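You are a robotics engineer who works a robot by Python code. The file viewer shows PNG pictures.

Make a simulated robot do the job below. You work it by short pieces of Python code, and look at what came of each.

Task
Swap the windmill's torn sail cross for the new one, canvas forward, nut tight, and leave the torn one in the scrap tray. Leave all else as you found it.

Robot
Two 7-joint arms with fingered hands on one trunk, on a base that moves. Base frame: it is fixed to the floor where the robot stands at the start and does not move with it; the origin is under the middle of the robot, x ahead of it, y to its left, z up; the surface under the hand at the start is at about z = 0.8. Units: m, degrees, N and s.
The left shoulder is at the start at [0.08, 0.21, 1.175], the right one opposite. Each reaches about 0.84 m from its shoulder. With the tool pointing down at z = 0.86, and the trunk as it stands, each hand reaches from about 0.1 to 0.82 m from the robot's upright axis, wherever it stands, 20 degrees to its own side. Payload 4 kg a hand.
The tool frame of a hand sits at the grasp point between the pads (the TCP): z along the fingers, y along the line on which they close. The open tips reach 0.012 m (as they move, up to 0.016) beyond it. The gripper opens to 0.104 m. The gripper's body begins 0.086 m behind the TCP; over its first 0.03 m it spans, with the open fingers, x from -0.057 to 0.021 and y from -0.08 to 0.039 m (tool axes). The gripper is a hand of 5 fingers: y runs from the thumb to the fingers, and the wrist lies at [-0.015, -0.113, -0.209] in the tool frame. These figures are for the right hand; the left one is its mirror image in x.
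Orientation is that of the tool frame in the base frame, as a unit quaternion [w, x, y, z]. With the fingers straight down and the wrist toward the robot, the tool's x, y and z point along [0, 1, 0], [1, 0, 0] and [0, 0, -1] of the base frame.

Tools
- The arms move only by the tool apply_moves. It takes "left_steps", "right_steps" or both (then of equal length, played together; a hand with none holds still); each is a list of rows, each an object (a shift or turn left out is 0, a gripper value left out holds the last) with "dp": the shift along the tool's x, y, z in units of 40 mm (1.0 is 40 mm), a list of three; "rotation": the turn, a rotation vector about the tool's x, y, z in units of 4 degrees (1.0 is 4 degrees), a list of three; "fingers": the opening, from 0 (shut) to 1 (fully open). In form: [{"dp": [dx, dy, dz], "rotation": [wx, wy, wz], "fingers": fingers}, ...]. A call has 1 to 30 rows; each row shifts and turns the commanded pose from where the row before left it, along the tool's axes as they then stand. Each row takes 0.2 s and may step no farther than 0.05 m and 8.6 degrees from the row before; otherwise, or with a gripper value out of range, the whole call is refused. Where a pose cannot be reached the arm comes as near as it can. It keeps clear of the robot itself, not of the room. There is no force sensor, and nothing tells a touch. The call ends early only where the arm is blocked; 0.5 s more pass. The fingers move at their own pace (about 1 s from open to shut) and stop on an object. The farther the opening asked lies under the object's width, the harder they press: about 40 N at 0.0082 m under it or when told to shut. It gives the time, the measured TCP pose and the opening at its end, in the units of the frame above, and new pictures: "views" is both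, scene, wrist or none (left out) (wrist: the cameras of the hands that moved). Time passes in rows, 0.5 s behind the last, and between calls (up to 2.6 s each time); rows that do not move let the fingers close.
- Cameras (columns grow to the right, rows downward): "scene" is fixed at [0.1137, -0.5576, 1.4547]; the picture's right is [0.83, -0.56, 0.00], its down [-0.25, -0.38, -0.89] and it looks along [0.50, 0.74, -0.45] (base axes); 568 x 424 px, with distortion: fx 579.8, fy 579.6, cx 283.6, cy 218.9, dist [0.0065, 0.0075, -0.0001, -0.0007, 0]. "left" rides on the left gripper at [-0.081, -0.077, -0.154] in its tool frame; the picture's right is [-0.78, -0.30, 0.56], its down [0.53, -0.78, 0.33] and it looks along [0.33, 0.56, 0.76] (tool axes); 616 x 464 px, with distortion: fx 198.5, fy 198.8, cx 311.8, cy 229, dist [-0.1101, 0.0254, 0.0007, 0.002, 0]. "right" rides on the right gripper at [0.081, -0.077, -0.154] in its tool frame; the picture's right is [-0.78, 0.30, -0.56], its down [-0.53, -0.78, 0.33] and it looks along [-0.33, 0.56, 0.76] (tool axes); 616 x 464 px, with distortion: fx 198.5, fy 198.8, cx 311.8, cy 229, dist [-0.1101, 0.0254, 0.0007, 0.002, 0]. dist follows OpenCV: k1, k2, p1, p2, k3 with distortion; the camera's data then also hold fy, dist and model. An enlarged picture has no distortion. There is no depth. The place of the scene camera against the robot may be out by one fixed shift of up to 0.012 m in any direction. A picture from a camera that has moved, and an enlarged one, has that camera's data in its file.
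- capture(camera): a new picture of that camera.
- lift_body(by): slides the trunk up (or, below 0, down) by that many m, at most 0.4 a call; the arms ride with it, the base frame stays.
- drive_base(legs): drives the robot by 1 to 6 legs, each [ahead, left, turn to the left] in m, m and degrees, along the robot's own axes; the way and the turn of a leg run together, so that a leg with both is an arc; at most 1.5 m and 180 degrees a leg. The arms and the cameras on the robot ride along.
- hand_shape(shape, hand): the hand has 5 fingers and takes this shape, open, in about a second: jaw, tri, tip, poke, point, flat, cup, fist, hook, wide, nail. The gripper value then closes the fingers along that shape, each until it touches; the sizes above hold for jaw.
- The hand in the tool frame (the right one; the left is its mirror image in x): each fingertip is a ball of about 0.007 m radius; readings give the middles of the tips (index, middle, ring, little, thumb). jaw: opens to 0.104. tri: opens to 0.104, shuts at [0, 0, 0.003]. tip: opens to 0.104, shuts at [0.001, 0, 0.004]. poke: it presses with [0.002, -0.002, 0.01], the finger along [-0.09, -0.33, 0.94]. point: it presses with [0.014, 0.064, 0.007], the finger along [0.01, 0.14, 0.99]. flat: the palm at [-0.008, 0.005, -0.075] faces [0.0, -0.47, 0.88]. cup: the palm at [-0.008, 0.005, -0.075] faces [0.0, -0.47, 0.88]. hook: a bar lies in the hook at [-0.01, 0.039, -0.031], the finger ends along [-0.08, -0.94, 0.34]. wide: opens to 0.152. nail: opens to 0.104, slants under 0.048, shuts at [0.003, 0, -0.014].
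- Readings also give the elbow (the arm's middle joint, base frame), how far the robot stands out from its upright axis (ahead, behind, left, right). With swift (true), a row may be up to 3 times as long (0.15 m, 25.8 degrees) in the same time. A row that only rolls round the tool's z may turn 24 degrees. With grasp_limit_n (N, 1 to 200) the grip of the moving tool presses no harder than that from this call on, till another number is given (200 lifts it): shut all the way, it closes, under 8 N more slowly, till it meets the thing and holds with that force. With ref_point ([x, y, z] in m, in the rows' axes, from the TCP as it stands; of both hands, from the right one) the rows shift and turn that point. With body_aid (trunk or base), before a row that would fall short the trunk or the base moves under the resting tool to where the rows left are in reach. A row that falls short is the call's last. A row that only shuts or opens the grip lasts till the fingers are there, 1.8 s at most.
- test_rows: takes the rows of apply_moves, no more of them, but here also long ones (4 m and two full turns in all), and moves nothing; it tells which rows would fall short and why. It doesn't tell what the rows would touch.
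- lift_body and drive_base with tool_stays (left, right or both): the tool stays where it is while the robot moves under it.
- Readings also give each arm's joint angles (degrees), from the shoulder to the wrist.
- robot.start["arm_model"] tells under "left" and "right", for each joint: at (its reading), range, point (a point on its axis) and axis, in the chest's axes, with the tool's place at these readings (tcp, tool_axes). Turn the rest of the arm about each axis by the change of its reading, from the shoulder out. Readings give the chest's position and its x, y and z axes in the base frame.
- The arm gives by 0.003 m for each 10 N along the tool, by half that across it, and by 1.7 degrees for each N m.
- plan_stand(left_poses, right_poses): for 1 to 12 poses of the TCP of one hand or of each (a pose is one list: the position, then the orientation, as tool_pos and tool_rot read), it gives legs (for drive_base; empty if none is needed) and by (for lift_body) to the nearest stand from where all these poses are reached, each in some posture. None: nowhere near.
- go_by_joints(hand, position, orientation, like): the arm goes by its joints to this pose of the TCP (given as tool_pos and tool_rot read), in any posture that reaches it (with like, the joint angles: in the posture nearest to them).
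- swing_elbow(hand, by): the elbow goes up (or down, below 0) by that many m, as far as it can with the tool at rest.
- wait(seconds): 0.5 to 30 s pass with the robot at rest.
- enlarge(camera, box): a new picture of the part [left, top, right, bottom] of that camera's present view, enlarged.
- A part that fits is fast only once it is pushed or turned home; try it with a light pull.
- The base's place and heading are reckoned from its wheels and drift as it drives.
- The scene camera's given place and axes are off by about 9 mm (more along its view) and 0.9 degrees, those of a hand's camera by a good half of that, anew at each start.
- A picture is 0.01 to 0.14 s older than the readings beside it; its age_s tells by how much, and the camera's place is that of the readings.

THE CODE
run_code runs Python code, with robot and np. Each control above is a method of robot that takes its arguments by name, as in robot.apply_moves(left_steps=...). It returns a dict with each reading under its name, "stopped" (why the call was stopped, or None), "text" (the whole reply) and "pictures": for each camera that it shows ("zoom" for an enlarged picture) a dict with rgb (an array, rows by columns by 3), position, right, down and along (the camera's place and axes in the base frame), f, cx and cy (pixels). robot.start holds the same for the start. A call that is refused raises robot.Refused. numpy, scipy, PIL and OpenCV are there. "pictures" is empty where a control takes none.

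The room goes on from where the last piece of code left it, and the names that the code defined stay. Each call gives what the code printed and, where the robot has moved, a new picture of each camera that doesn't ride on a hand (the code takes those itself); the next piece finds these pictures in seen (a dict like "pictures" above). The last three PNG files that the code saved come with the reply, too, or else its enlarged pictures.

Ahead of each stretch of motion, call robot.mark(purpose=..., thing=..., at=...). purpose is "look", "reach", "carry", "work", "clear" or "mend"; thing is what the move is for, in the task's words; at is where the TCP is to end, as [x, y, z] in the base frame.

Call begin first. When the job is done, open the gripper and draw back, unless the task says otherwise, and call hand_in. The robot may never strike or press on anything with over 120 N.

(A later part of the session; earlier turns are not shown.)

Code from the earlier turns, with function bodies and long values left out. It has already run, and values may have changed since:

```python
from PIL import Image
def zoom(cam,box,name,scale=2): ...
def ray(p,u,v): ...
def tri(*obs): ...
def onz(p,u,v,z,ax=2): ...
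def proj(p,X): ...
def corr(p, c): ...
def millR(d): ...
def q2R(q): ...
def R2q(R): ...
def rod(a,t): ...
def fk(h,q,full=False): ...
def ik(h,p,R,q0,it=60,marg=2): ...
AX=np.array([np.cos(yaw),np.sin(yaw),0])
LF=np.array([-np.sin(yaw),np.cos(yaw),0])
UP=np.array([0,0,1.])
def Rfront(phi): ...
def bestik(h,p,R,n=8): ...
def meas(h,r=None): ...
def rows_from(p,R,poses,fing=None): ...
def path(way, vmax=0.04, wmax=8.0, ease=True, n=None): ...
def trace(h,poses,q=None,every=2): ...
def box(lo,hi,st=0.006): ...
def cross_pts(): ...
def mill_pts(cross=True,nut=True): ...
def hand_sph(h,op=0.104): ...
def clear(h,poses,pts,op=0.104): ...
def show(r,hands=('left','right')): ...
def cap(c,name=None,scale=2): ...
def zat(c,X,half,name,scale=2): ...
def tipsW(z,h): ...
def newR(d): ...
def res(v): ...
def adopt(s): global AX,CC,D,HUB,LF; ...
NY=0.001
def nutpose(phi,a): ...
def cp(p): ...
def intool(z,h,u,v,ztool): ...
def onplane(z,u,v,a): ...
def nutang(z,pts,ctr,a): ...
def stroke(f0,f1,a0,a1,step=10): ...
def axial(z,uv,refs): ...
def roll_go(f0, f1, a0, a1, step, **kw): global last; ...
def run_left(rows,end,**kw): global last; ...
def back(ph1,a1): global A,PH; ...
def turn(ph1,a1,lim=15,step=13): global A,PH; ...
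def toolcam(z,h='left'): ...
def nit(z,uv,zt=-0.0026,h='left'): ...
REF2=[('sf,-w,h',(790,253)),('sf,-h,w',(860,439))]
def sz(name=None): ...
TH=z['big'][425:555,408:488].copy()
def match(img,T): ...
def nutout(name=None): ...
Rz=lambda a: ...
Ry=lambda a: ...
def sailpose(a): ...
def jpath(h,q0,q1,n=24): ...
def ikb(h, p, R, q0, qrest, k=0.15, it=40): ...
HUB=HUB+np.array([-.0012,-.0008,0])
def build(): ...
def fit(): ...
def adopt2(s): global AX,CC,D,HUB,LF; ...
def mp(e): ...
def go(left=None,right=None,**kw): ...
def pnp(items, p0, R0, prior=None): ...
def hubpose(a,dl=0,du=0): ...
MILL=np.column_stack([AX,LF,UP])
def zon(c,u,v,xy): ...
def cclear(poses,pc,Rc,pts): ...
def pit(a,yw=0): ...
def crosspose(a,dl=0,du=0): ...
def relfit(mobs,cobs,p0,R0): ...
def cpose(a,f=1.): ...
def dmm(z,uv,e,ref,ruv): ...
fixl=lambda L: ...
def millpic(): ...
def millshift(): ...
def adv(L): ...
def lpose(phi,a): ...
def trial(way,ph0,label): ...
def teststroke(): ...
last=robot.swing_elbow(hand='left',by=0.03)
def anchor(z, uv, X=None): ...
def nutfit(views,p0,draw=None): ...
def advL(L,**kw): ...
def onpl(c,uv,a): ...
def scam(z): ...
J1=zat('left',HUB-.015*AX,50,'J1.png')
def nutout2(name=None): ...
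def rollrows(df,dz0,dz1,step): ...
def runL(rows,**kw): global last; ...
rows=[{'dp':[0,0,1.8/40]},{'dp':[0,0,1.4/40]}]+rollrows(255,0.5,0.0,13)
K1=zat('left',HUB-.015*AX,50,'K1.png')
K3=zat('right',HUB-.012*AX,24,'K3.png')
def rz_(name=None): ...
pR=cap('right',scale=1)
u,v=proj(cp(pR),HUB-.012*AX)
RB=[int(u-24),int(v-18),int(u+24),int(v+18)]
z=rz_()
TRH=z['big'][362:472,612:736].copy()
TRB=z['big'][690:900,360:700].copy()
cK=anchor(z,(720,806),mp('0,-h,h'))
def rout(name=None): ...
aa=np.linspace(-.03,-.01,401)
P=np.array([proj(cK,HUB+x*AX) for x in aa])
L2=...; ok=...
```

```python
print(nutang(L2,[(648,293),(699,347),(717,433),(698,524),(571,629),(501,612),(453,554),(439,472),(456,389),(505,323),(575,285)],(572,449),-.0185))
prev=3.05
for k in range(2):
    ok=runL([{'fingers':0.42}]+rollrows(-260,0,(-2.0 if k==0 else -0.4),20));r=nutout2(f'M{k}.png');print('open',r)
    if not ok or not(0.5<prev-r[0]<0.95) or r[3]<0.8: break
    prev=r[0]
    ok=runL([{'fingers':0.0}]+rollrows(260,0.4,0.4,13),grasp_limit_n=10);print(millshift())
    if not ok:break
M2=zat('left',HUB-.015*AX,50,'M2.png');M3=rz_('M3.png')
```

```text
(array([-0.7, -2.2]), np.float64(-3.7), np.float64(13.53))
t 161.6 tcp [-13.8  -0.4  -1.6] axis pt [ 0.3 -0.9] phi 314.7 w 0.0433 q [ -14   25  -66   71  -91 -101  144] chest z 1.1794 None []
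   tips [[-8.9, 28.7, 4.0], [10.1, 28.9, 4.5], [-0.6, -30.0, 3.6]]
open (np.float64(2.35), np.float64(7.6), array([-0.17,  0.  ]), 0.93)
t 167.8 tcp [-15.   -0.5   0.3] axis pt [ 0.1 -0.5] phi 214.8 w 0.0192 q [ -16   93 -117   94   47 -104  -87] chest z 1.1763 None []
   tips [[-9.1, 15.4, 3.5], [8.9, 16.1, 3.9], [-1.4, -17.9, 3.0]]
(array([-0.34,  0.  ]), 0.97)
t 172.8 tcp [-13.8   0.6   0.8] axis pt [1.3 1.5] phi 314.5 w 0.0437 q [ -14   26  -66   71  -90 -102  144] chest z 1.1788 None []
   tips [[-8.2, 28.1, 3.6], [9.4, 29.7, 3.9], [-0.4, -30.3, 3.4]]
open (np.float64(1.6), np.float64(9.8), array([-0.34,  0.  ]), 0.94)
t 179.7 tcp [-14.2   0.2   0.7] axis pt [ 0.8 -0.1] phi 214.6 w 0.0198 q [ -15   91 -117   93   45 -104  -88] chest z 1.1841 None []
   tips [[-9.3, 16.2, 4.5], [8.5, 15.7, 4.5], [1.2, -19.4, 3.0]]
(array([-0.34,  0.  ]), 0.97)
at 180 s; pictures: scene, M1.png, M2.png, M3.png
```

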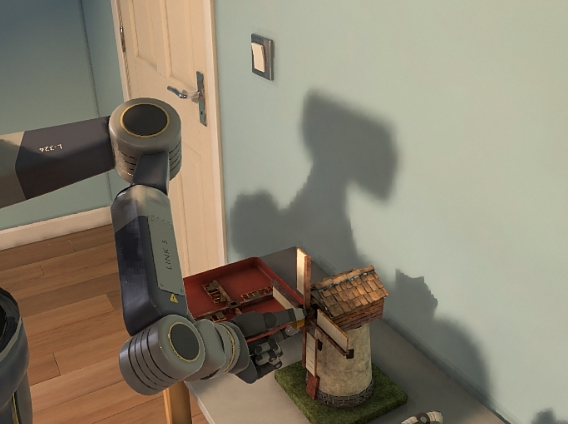

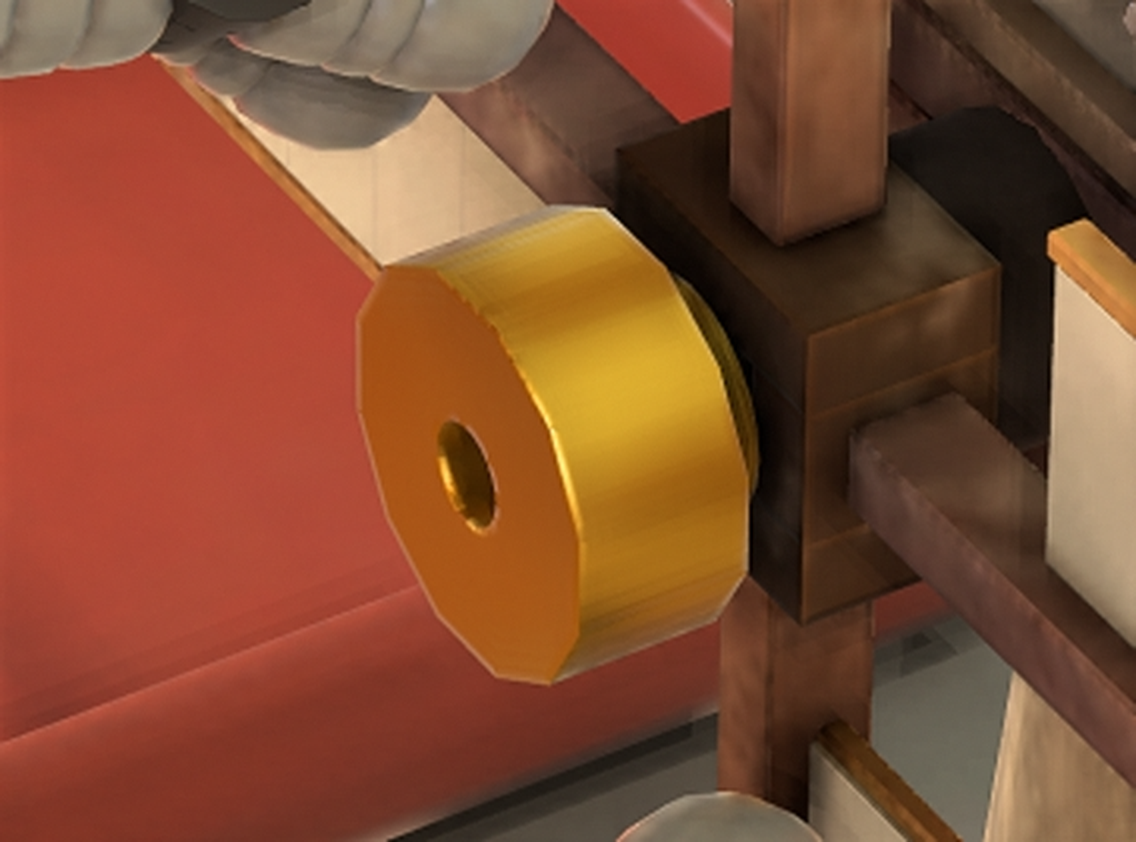

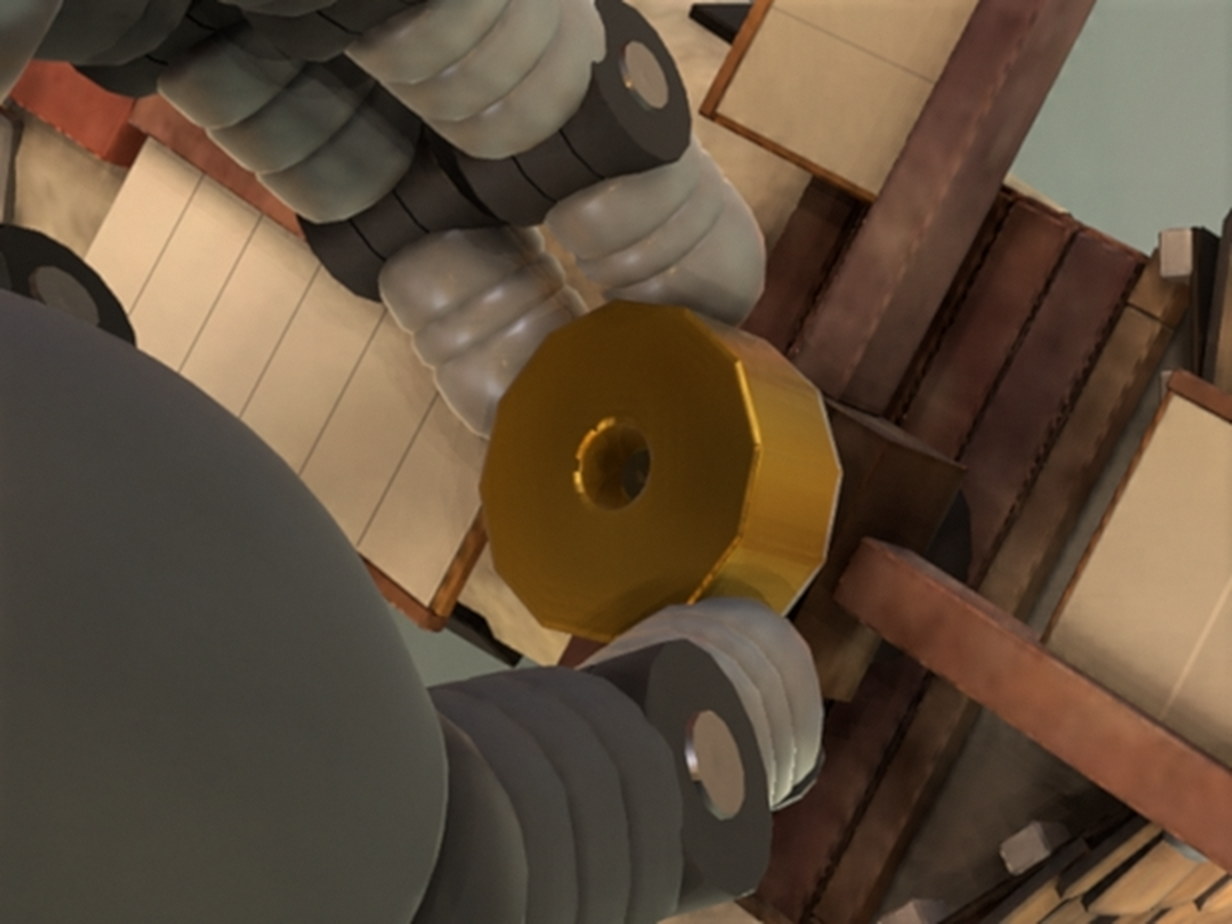

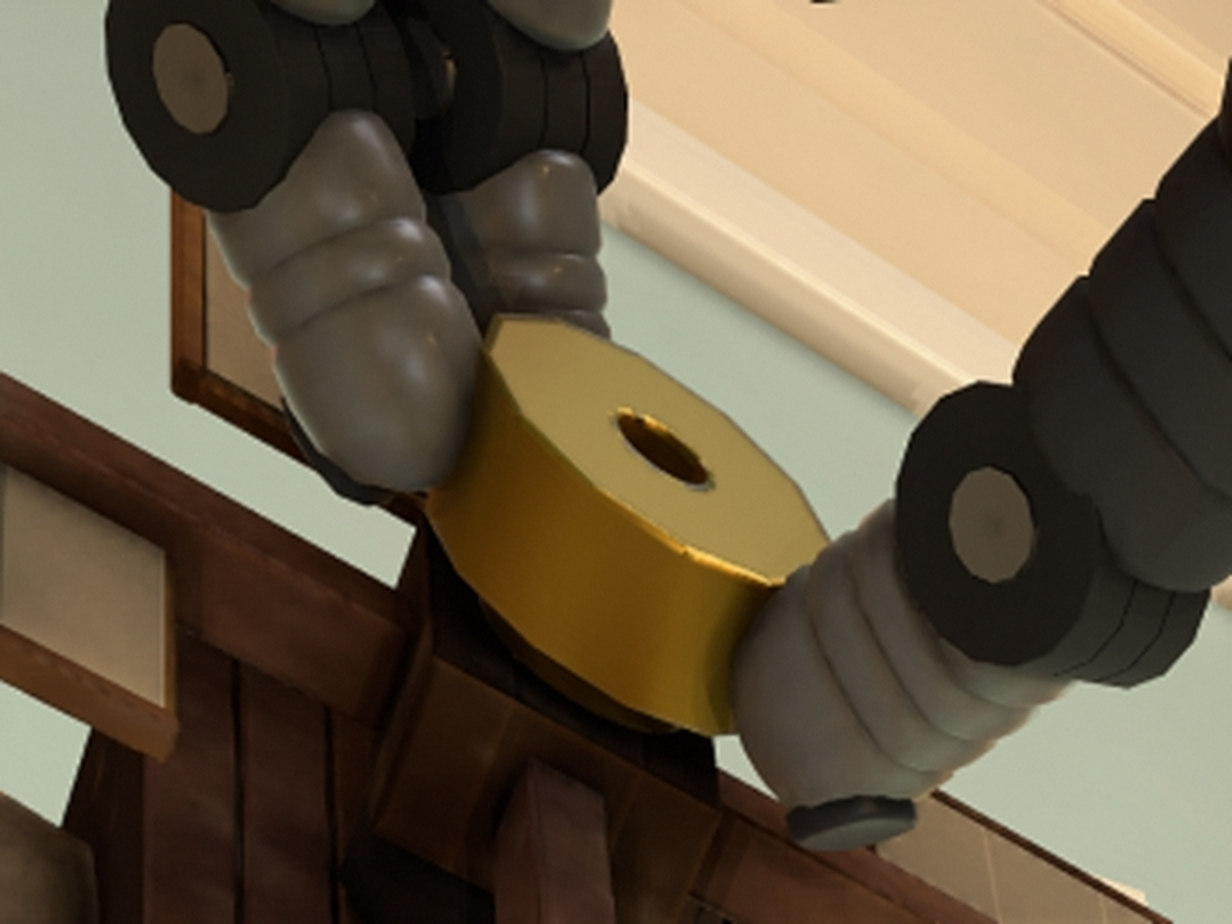

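```python
print(nutang(M2,[(687,307),(739,361),(757,447),(739,538),(612,642),(543,626),(494,569),(480,486),(497,401),(545,338),(614,299)],(612,463),-.017))
ok=runL([{'fingers':0.42}]+rollrows(-260,0,0,20));r=nutout2('N0.png');print('open',r)
N0=zat('left',HUB-.015*AX,50,'N0l.png')
if ok:
    ok=runL([{'fingers':0.0}]+rollrows(260,0.3,0.4,12),grasp_limit_n=15);print(millshift())
N2=zat('left',HUB-.015*AX,50,'N2.png');N3=rz_('N3.png')
```

```text
(array([-0.2,  0.4]), np.float64(-4.2), np.float64(13.33))
t 185.3 tcp [-14.8   1.5  -1.9] axis pt [ 2.2 -1.2] phi 314.7 w 0.0432 q [ -14   26  -67   70  -90 -102  145] chest z 1.1843 None []
   tips [[-9.4, 29.2, 4.4], [8.2, 28.6, 4.4], [0.0, -29.6, 3.3]]
open (np.float64(0.95), np.float64(8.2), array([-0.34,  0.  ]), 0.93)
t 191.8 tcp [-13.3  -2.3   1.6] axis pt [-1.7  0.8] phi 214.8 w 0.0189 q [ -14   89 -114   93   42 -106  -90] chest z 1.1838 None []
   tips [[-9.2, 16.4, 3.6], [8.5, 16.6, 4.0], [-0.1, -16.9, 1.2]]
(array([-0.34,  0.  ]), 0.97)
at 192 s; pictures: scene, N0l.png, N2.png, N3.png
```

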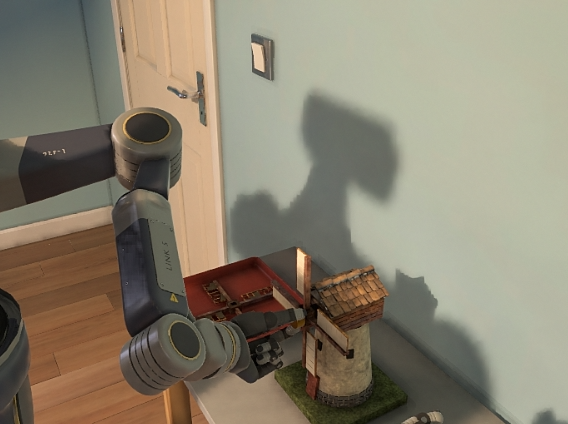

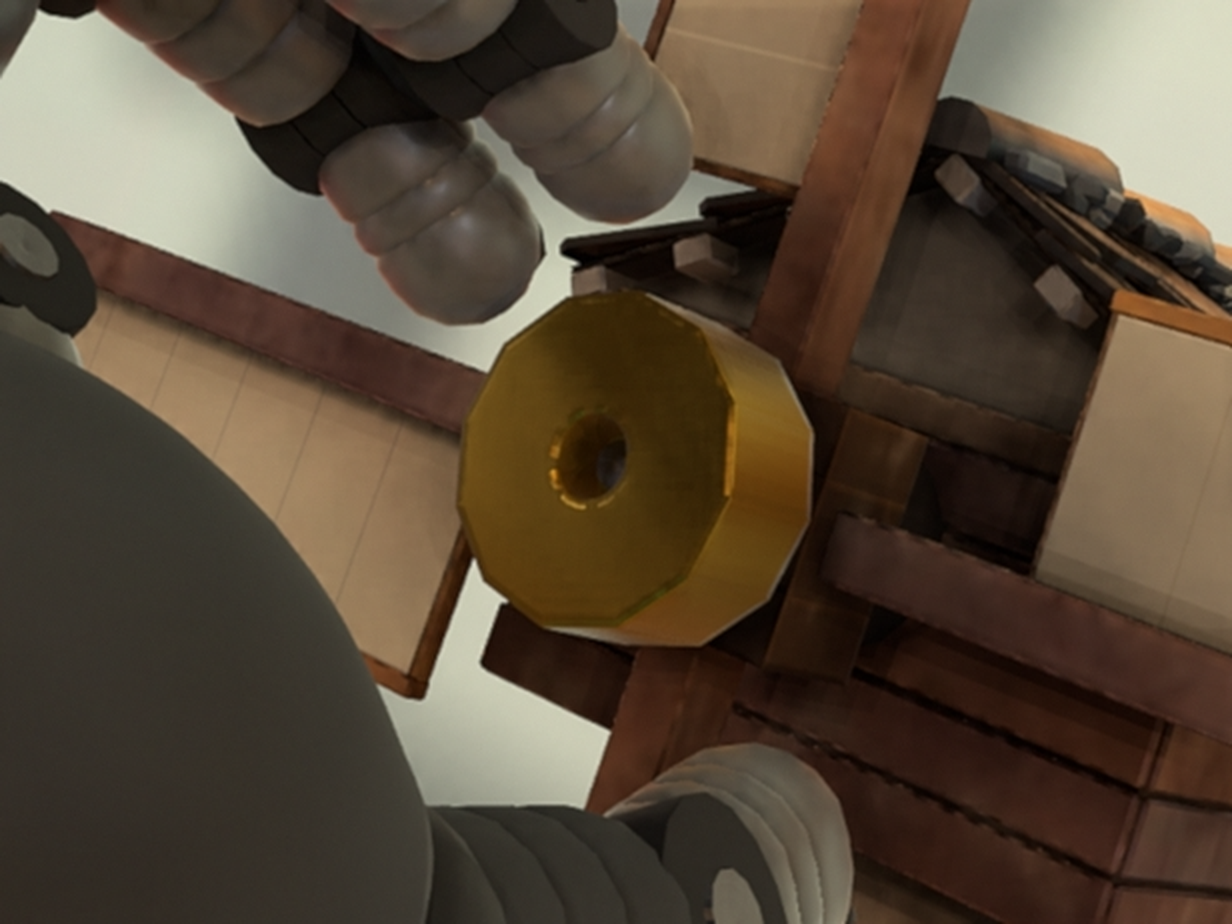

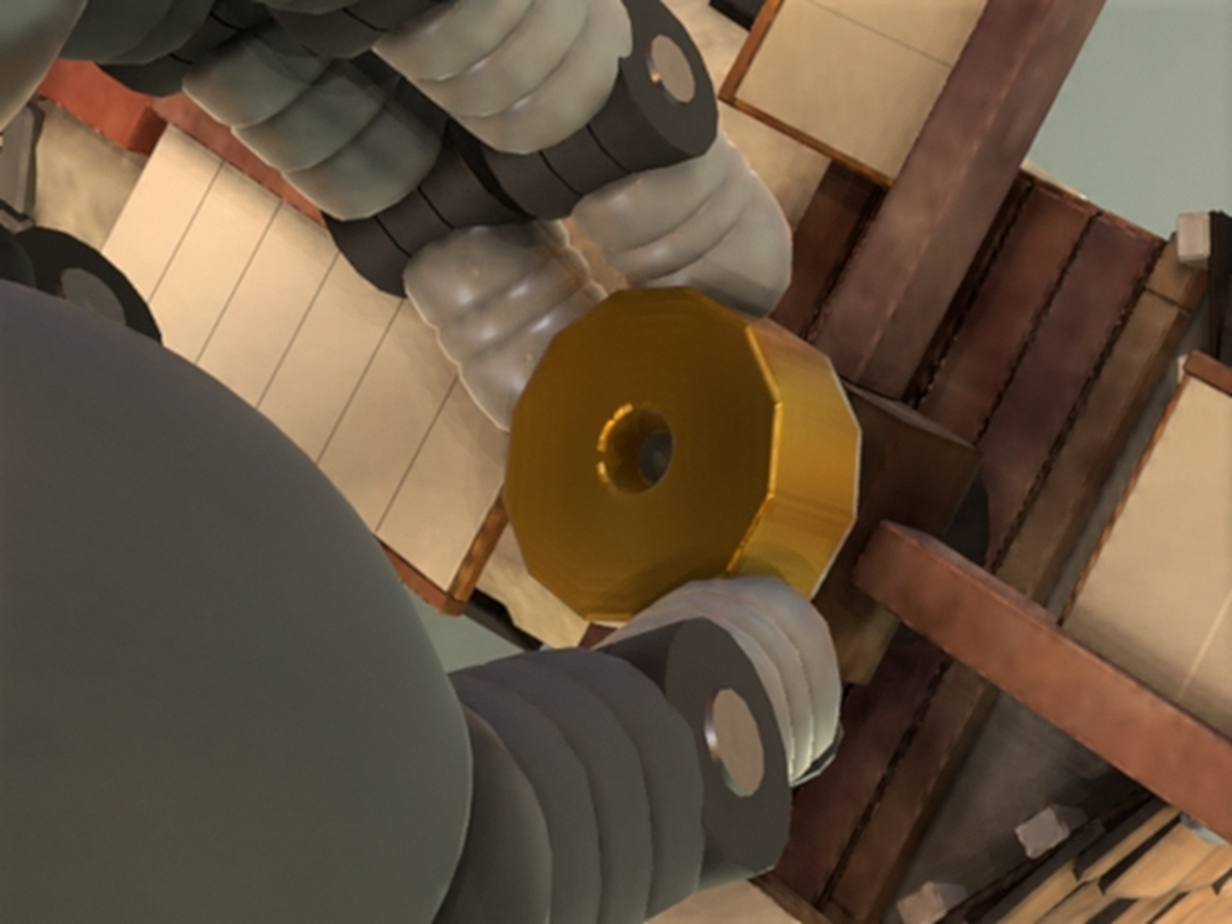

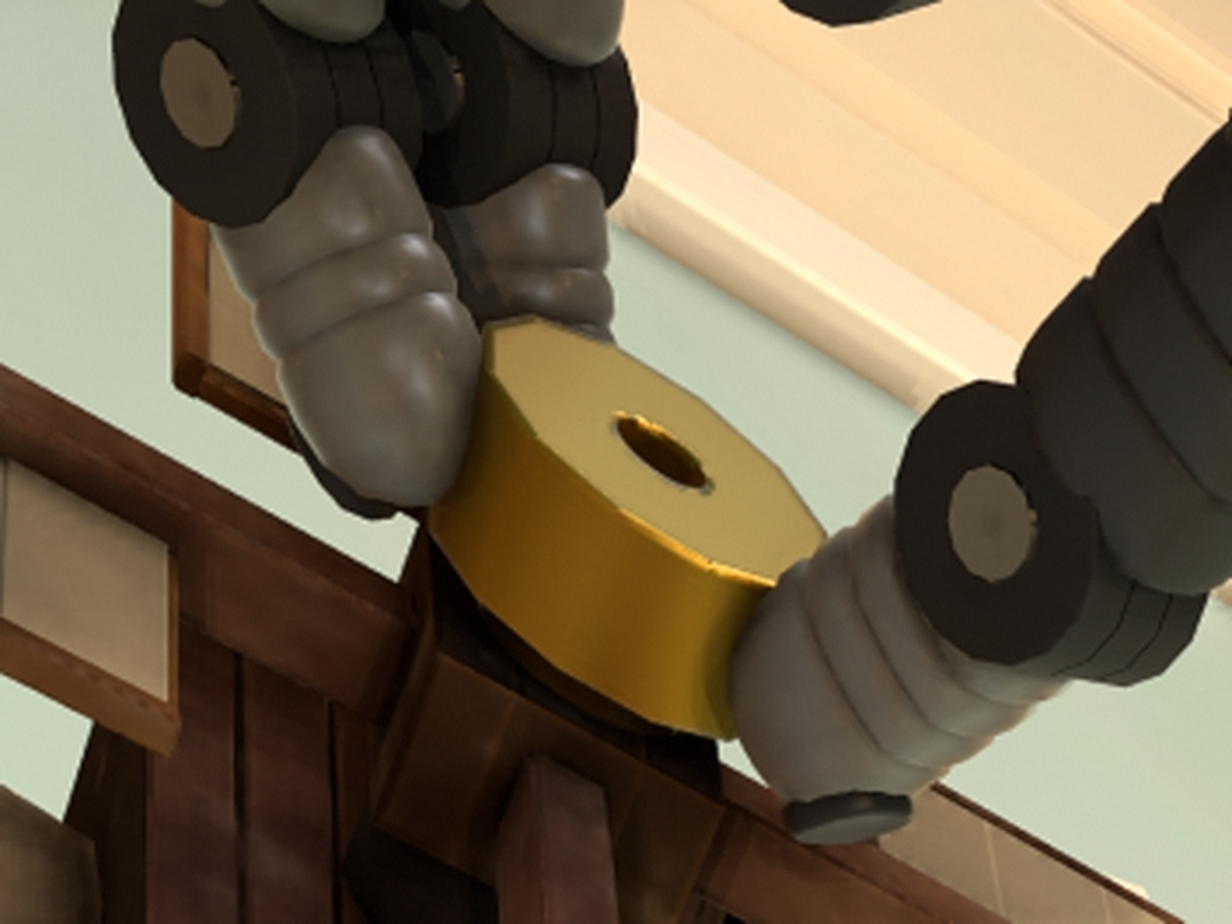

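```python
print('open',nutang(N0,[(643,291),(700,327),(731,401),(727,493),(687,574),(621,623),(545,626),(484,579),(457,502),(464,416),(505,342),(571,296)],(589,458),-.017))
print('now',nutang(N2,[(691,287),(749,325),(779,401),(772,492),(733,573),(587,621),(529,574),(503,494),(513,409),(555,337),(620,290)],(636,449),-.0163))
ok=runL([{'fingers':0.42}]+rollrows(-170,0,0,20));O0=zat('left',HUB-.015*AX,50,'O0.png');O1=sz('O1.png');print(nutout2())
if ok:
    ok=runL([{'fingers':0.0}]+rollrows(80,0.1,0.1,10),grasp_limit_n=22);print(millshift())
O2=zat('left',HUB-.015*AX,50,'O2.png')
```

```text
open (array([ 1.6, -1. ]), np.float64(-4.4), np.float64(13.36))
now (array([1.3, 2.1]), np.float64(-12.8), np.float64(13.35))
t 196.0 tcp [-12.3   0.6   0.1] axis pt [-0.1  0.9] phi 44.4 w 0.0436 q [  51   29 -116   95 -111  -46   81] chest z 1.1853 None []
   tips [[-8.5, 27.3, 3.9], [8.9, 28.8, 4.0], [0.3, -29.2, 2.2]]
(np.float64(14.55), np.float64(265.4), array([-0.34,  0.  ]), 0.58)
t 199.6 tcp [-13.2   2.3  -0.4] axis pt [ 1.5 -0.9] phi 124.6 w 0.0171 q [  28   69 -110  116   -8  -57  -34] chest z 1.1837 None []
   tips [[-8.8, 14.2, 4.0], [9.8, 14.9, 3.7], [-1.7, -16.9, 2.2]]
(array([-0.34,  0.  ]), 0.96)
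at 200 s; pictures: scene, O0.png, O1.png, O2.png
```

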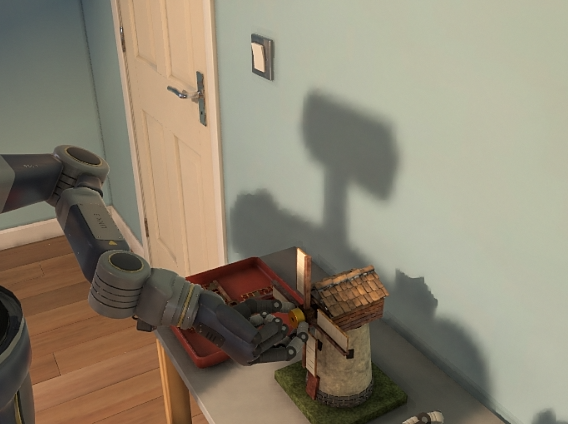

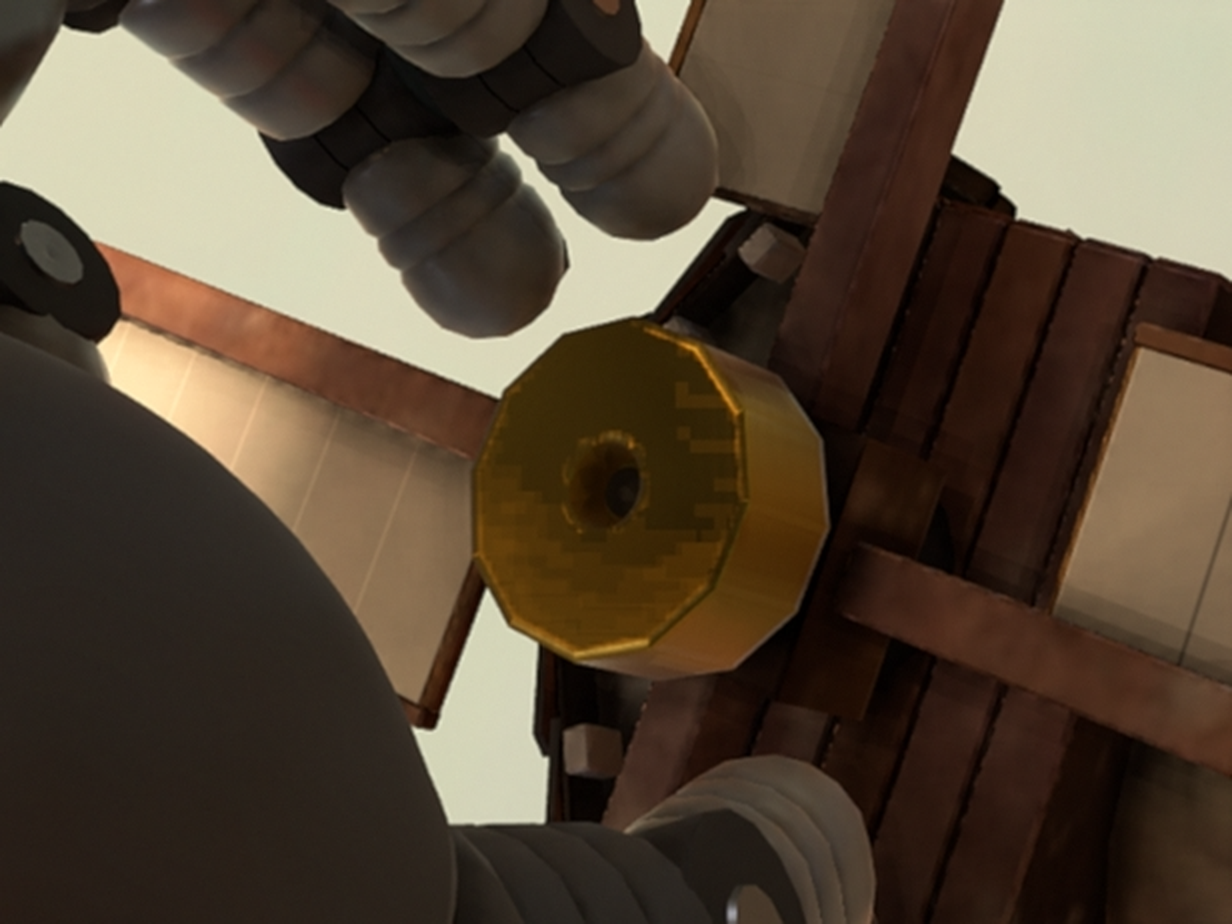

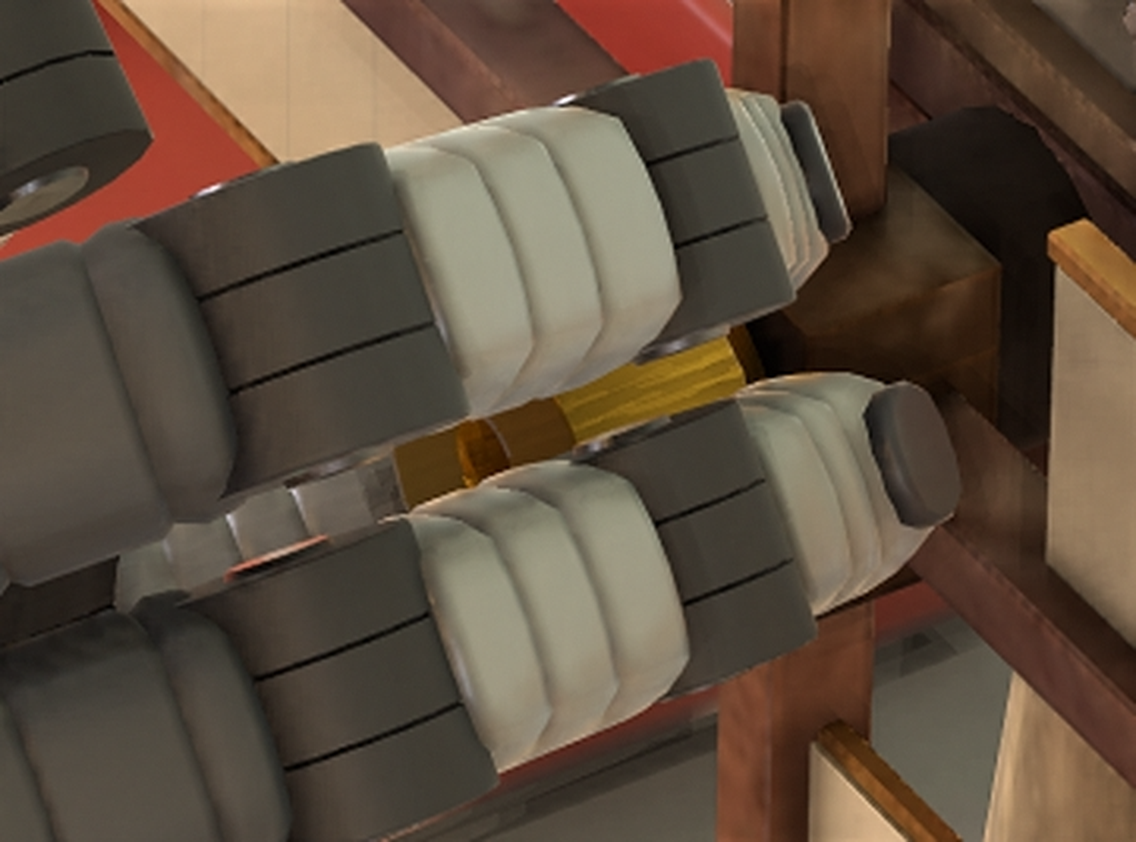

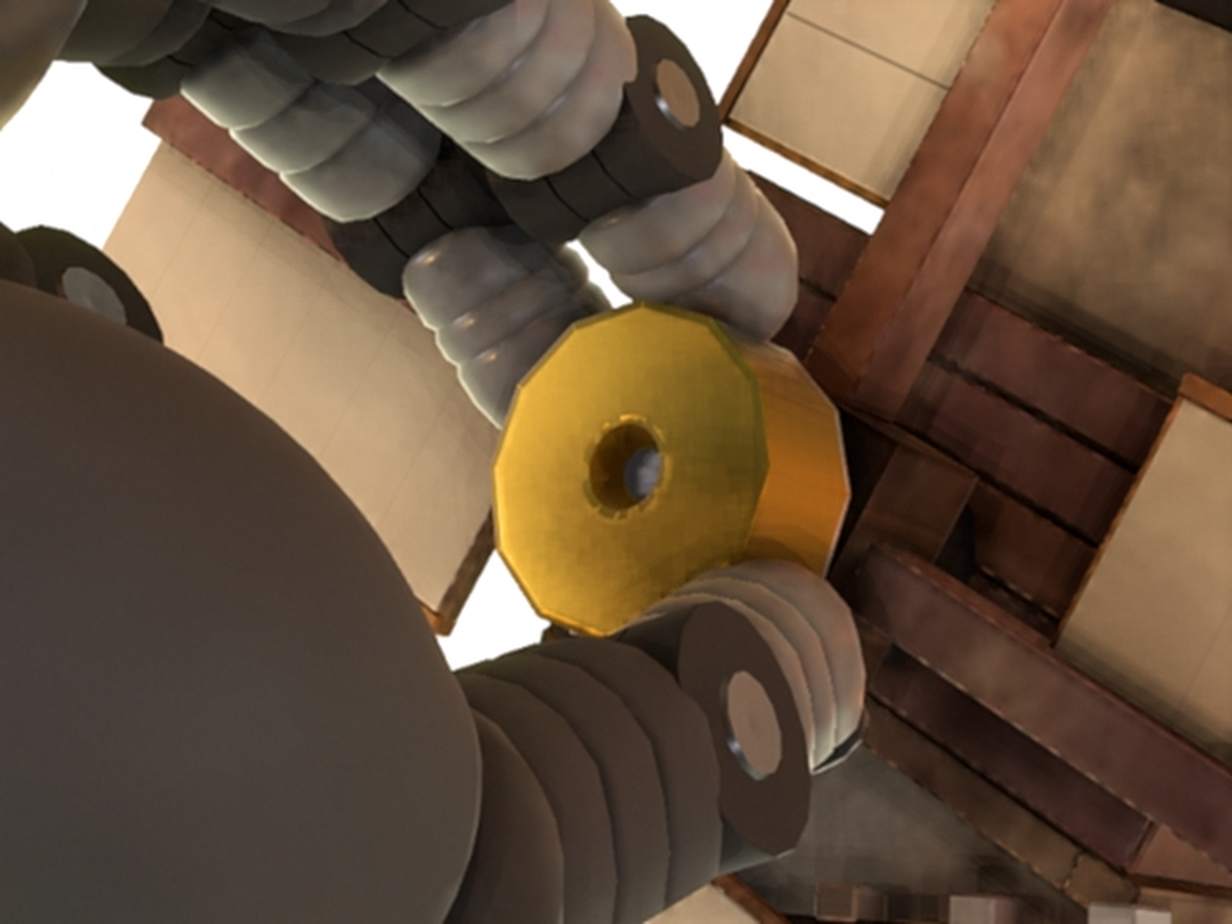

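```python
import inspect
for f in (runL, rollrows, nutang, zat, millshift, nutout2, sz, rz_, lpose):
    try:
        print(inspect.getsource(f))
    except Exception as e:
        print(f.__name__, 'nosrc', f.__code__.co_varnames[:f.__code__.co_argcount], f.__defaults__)
pts=[(645,303),(713,320),(758,378),(769,464),(748,551),(602,637),(540,614),(499,549),(495,467),(521,385),(577,324)]
print(nutang(O2,pts,(625,467),-.0161))
O2b=zat('left',HUB-.015*AX,50,'O2b')
sz('s_now')
rz_('r_now')
```

```text
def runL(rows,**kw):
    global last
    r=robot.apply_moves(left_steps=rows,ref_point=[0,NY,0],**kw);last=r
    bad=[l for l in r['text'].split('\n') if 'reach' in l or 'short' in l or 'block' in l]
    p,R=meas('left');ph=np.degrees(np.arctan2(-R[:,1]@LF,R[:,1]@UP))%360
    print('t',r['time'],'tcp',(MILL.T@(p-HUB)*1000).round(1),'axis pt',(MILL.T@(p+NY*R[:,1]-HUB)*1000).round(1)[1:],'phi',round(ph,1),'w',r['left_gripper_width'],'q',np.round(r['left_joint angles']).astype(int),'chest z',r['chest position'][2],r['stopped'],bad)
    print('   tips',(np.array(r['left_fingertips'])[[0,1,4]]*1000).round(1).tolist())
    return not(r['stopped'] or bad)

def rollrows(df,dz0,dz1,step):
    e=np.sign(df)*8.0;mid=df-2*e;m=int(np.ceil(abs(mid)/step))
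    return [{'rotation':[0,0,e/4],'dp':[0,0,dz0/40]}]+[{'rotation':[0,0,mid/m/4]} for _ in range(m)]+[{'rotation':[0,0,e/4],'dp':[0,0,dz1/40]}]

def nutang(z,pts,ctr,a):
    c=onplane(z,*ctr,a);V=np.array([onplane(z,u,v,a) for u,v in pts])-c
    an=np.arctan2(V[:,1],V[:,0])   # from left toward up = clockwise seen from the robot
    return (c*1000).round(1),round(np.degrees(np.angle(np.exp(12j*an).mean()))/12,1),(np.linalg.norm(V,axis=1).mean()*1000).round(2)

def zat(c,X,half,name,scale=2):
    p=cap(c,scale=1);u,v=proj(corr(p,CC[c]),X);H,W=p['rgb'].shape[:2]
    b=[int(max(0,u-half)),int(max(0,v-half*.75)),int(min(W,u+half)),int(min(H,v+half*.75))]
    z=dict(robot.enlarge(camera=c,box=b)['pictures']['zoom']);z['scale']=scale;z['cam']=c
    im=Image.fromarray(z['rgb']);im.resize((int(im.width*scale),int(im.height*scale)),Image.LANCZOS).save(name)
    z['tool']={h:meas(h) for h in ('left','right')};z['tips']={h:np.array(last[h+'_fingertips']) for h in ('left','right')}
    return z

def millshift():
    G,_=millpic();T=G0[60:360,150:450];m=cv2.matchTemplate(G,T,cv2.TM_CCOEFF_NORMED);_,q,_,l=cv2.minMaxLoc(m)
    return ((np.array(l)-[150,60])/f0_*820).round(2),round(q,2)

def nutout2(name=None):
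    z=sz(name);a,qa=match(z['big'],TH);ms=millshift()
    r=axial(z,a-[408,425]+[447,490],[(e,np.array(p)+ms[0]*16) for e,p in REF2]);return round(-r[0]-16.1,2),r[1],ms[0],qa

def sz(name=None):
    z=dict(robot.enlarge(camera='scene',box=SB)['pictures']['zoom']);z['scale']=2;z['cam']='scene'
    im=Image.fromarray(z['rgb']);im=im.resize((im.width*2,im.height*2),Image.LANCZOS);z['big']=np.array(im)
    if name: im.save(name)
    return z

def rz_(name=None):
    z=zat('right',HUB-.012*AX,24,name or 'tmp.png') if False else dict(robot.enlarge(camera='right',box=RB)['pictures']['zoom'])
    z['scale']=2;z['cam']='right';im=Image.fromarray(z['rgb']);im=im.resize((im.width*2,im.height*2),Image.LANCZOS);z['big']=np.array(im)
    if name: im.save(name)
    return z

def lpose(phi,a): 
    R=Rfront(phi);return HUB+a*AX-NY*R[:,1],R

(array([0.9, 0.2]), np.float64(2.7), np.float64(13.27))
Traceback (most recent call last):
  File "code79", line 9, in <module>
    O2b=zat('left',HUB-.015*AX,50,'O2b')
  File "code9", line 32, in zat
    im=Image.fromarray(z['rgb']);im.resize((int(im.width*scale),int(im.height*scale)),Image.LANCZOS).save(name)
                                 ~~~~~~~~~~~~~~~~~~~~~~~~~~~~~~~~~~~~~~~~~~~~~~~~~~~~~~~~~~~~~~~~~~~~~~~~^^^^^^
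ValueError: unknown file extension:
at 200 s; pictures: 432_zoom.png
```

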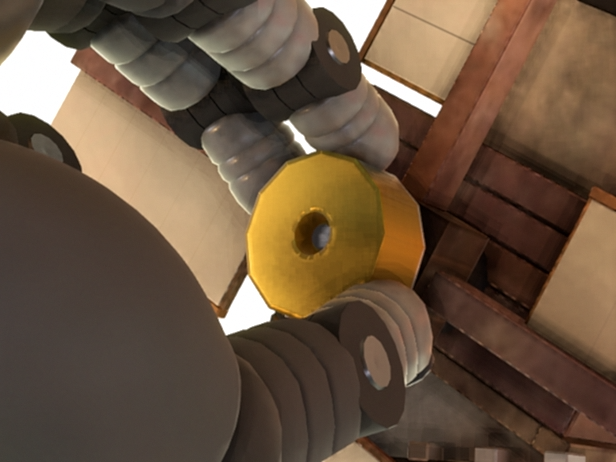

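```python
robot.mark(purpose='work',thing='nut',at=[round(float(x),4) for x in meas('left')[0]])
runL(rollrows(25,0,0,8))
O3=zat('left',HUB-.015*AX,50,'O3.png')
print(millshift())
sz('s_now.png')
rz_('r_now.png')
```

```text
t 200.8 tcp [-13.3   0.6  -0.2] axis pt [ 0.1 -1. ] phi 149.8 w 0.017 q [  15   80 -108  114   14  -73  -50] chest z 1.1849 None []
   tips [[-8.8, 14.2, 4.0], [9.0, 17.3, 4.8], [-1.4, -15.5, 2.5]]
(array([-0.34,  0.5 ]), 0.94)
at 201 s; pictures: scene, O3.png, s_now.png, r_now.png
```

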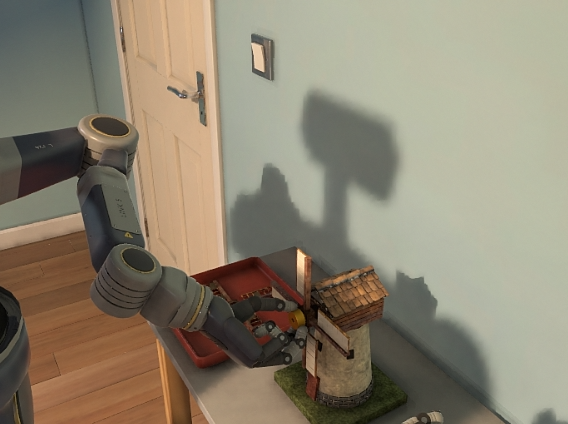

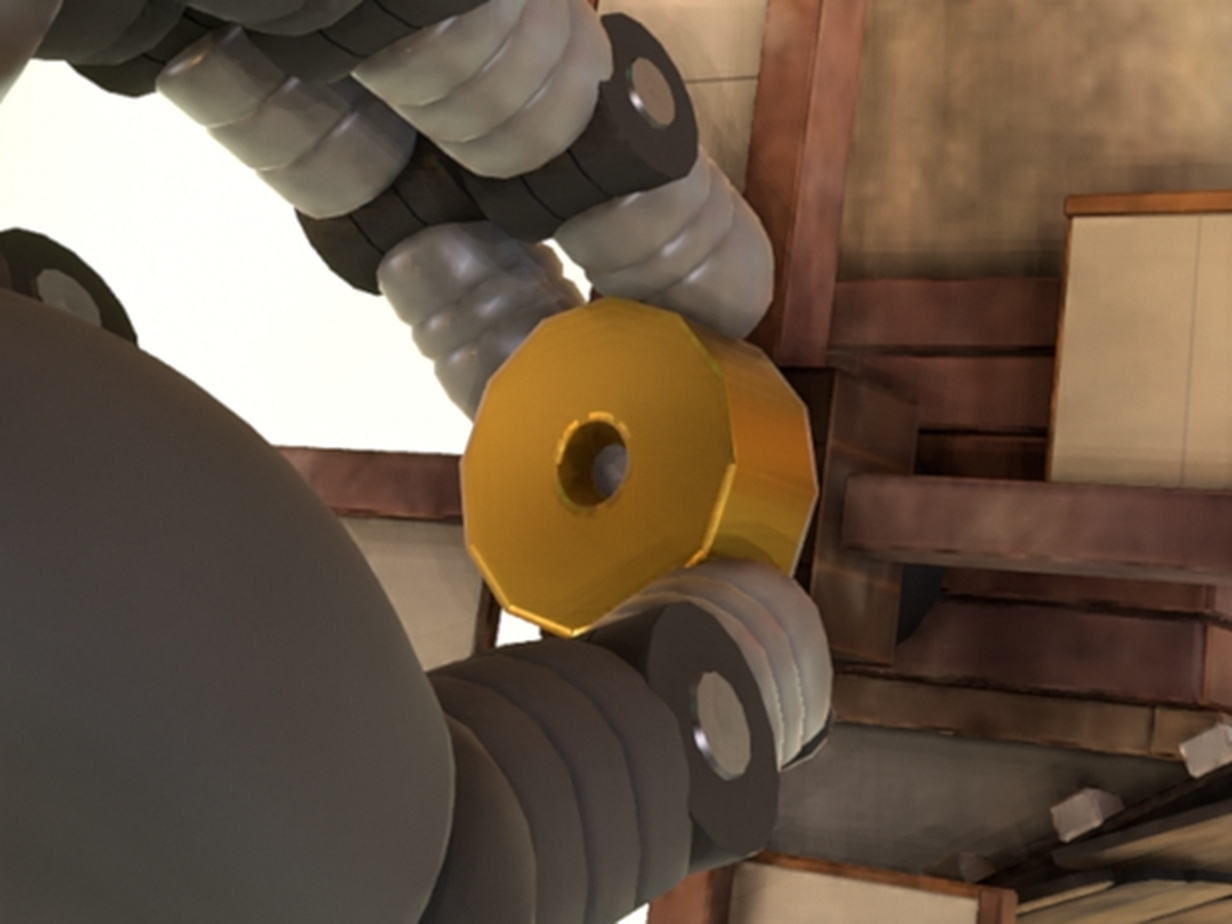

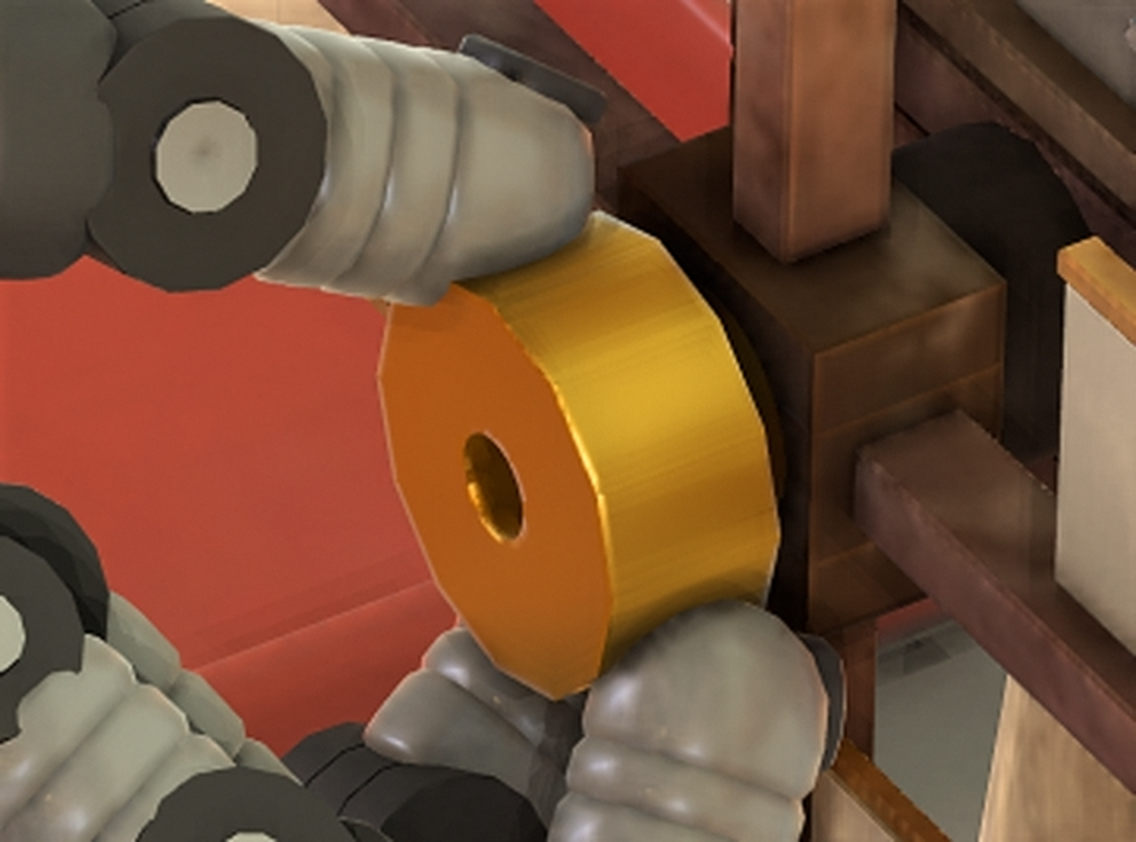

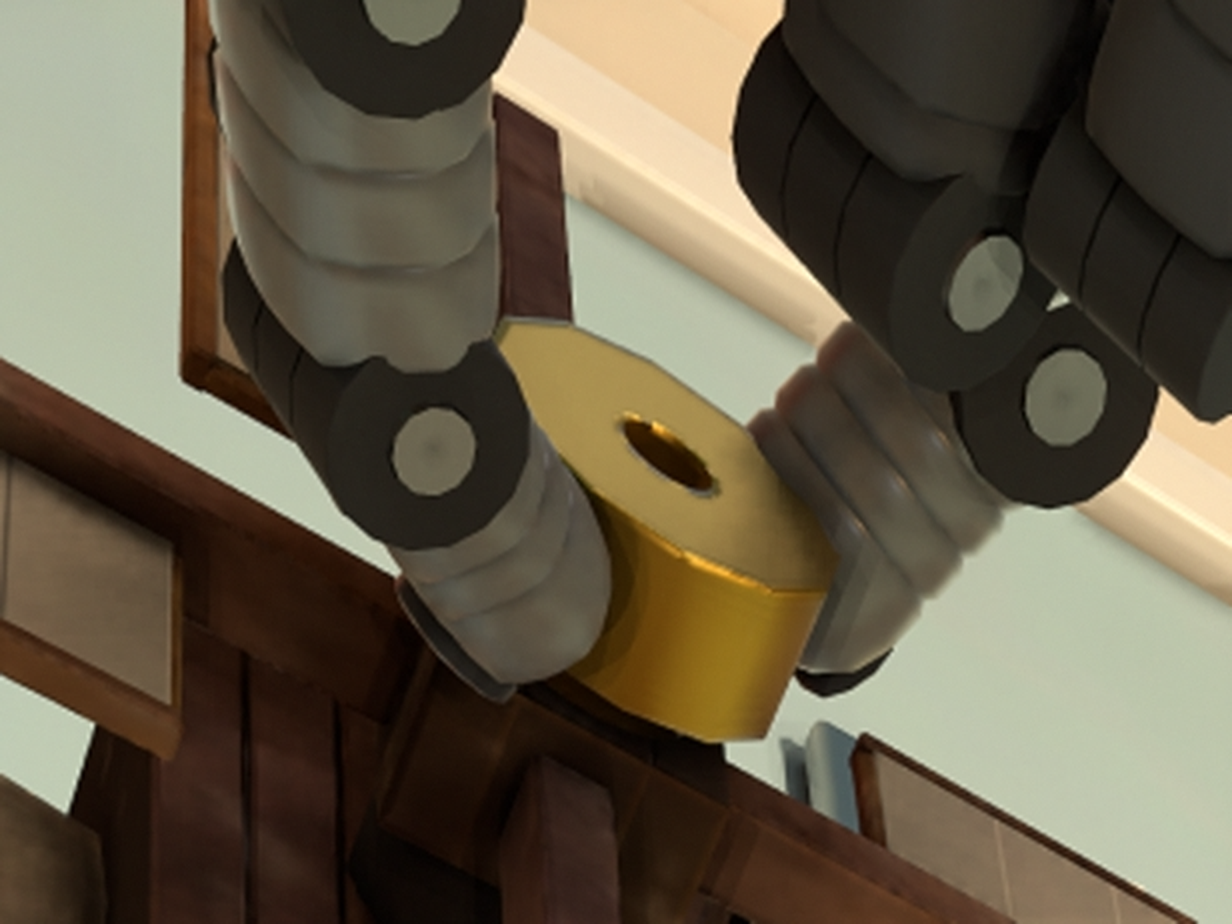

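```python
pts=[(612,297),(680,315),(725,375),(735,462),(708,555),(572,636),(507,608),(468,549),(462,460),(489,380),(544,319)]
print(nutang(O3,pts,(593,463),-.0161))
print(nutout2())
```

```text
(array([-2.3,  0.6]), np.float64(-1.9), np.float64(13.46))
(np.float64(0.05), np.float64(4.3), array([-0.34,  0.5 ]), 0.95)
at 201 s; pictures: 440_zoom.png, 441_zoom.png
```

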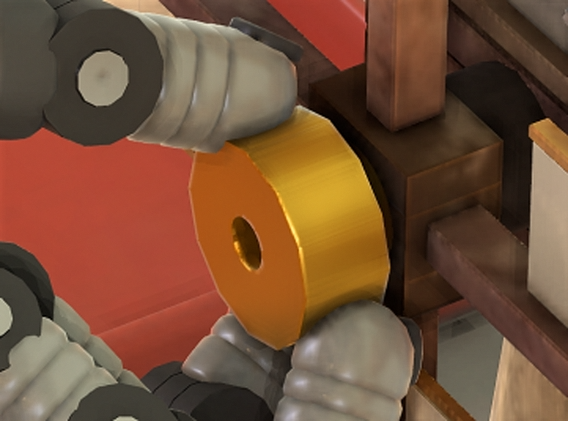

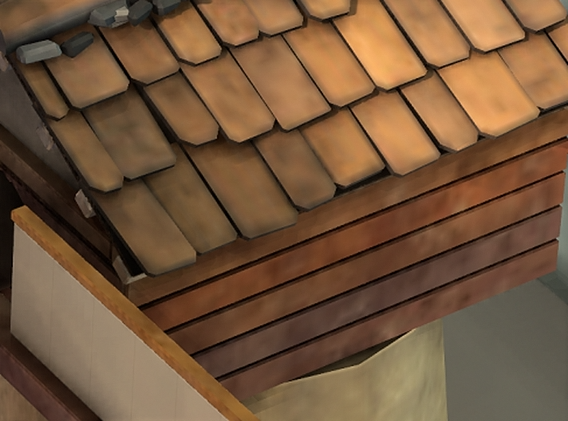

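```python
runL(rollrows(30,0,0,8))
O4=zat('left',HUB-.015*AX,50,'O4.png')
print(millshift())
sz('s_now.png')
rz_('r_now.png')
```

```text
t 202.0 tcp [-13.2  -0.1   1.6] axis pt [-0.1  0.6] phi 179.4 w 0.0172 q [   1   88 -108  106   32  -89  -68] chest z 1.1849 None []
   tips [[-9.3, 14.2, 4.0], [9.3, 18.0, 3.9], [0.0, -15.7, 2.2]]
(array([0.  , 0.84]), 0.87)
at 202 s; pictures: scene, O4.png, s_now.png, r_now.png
```

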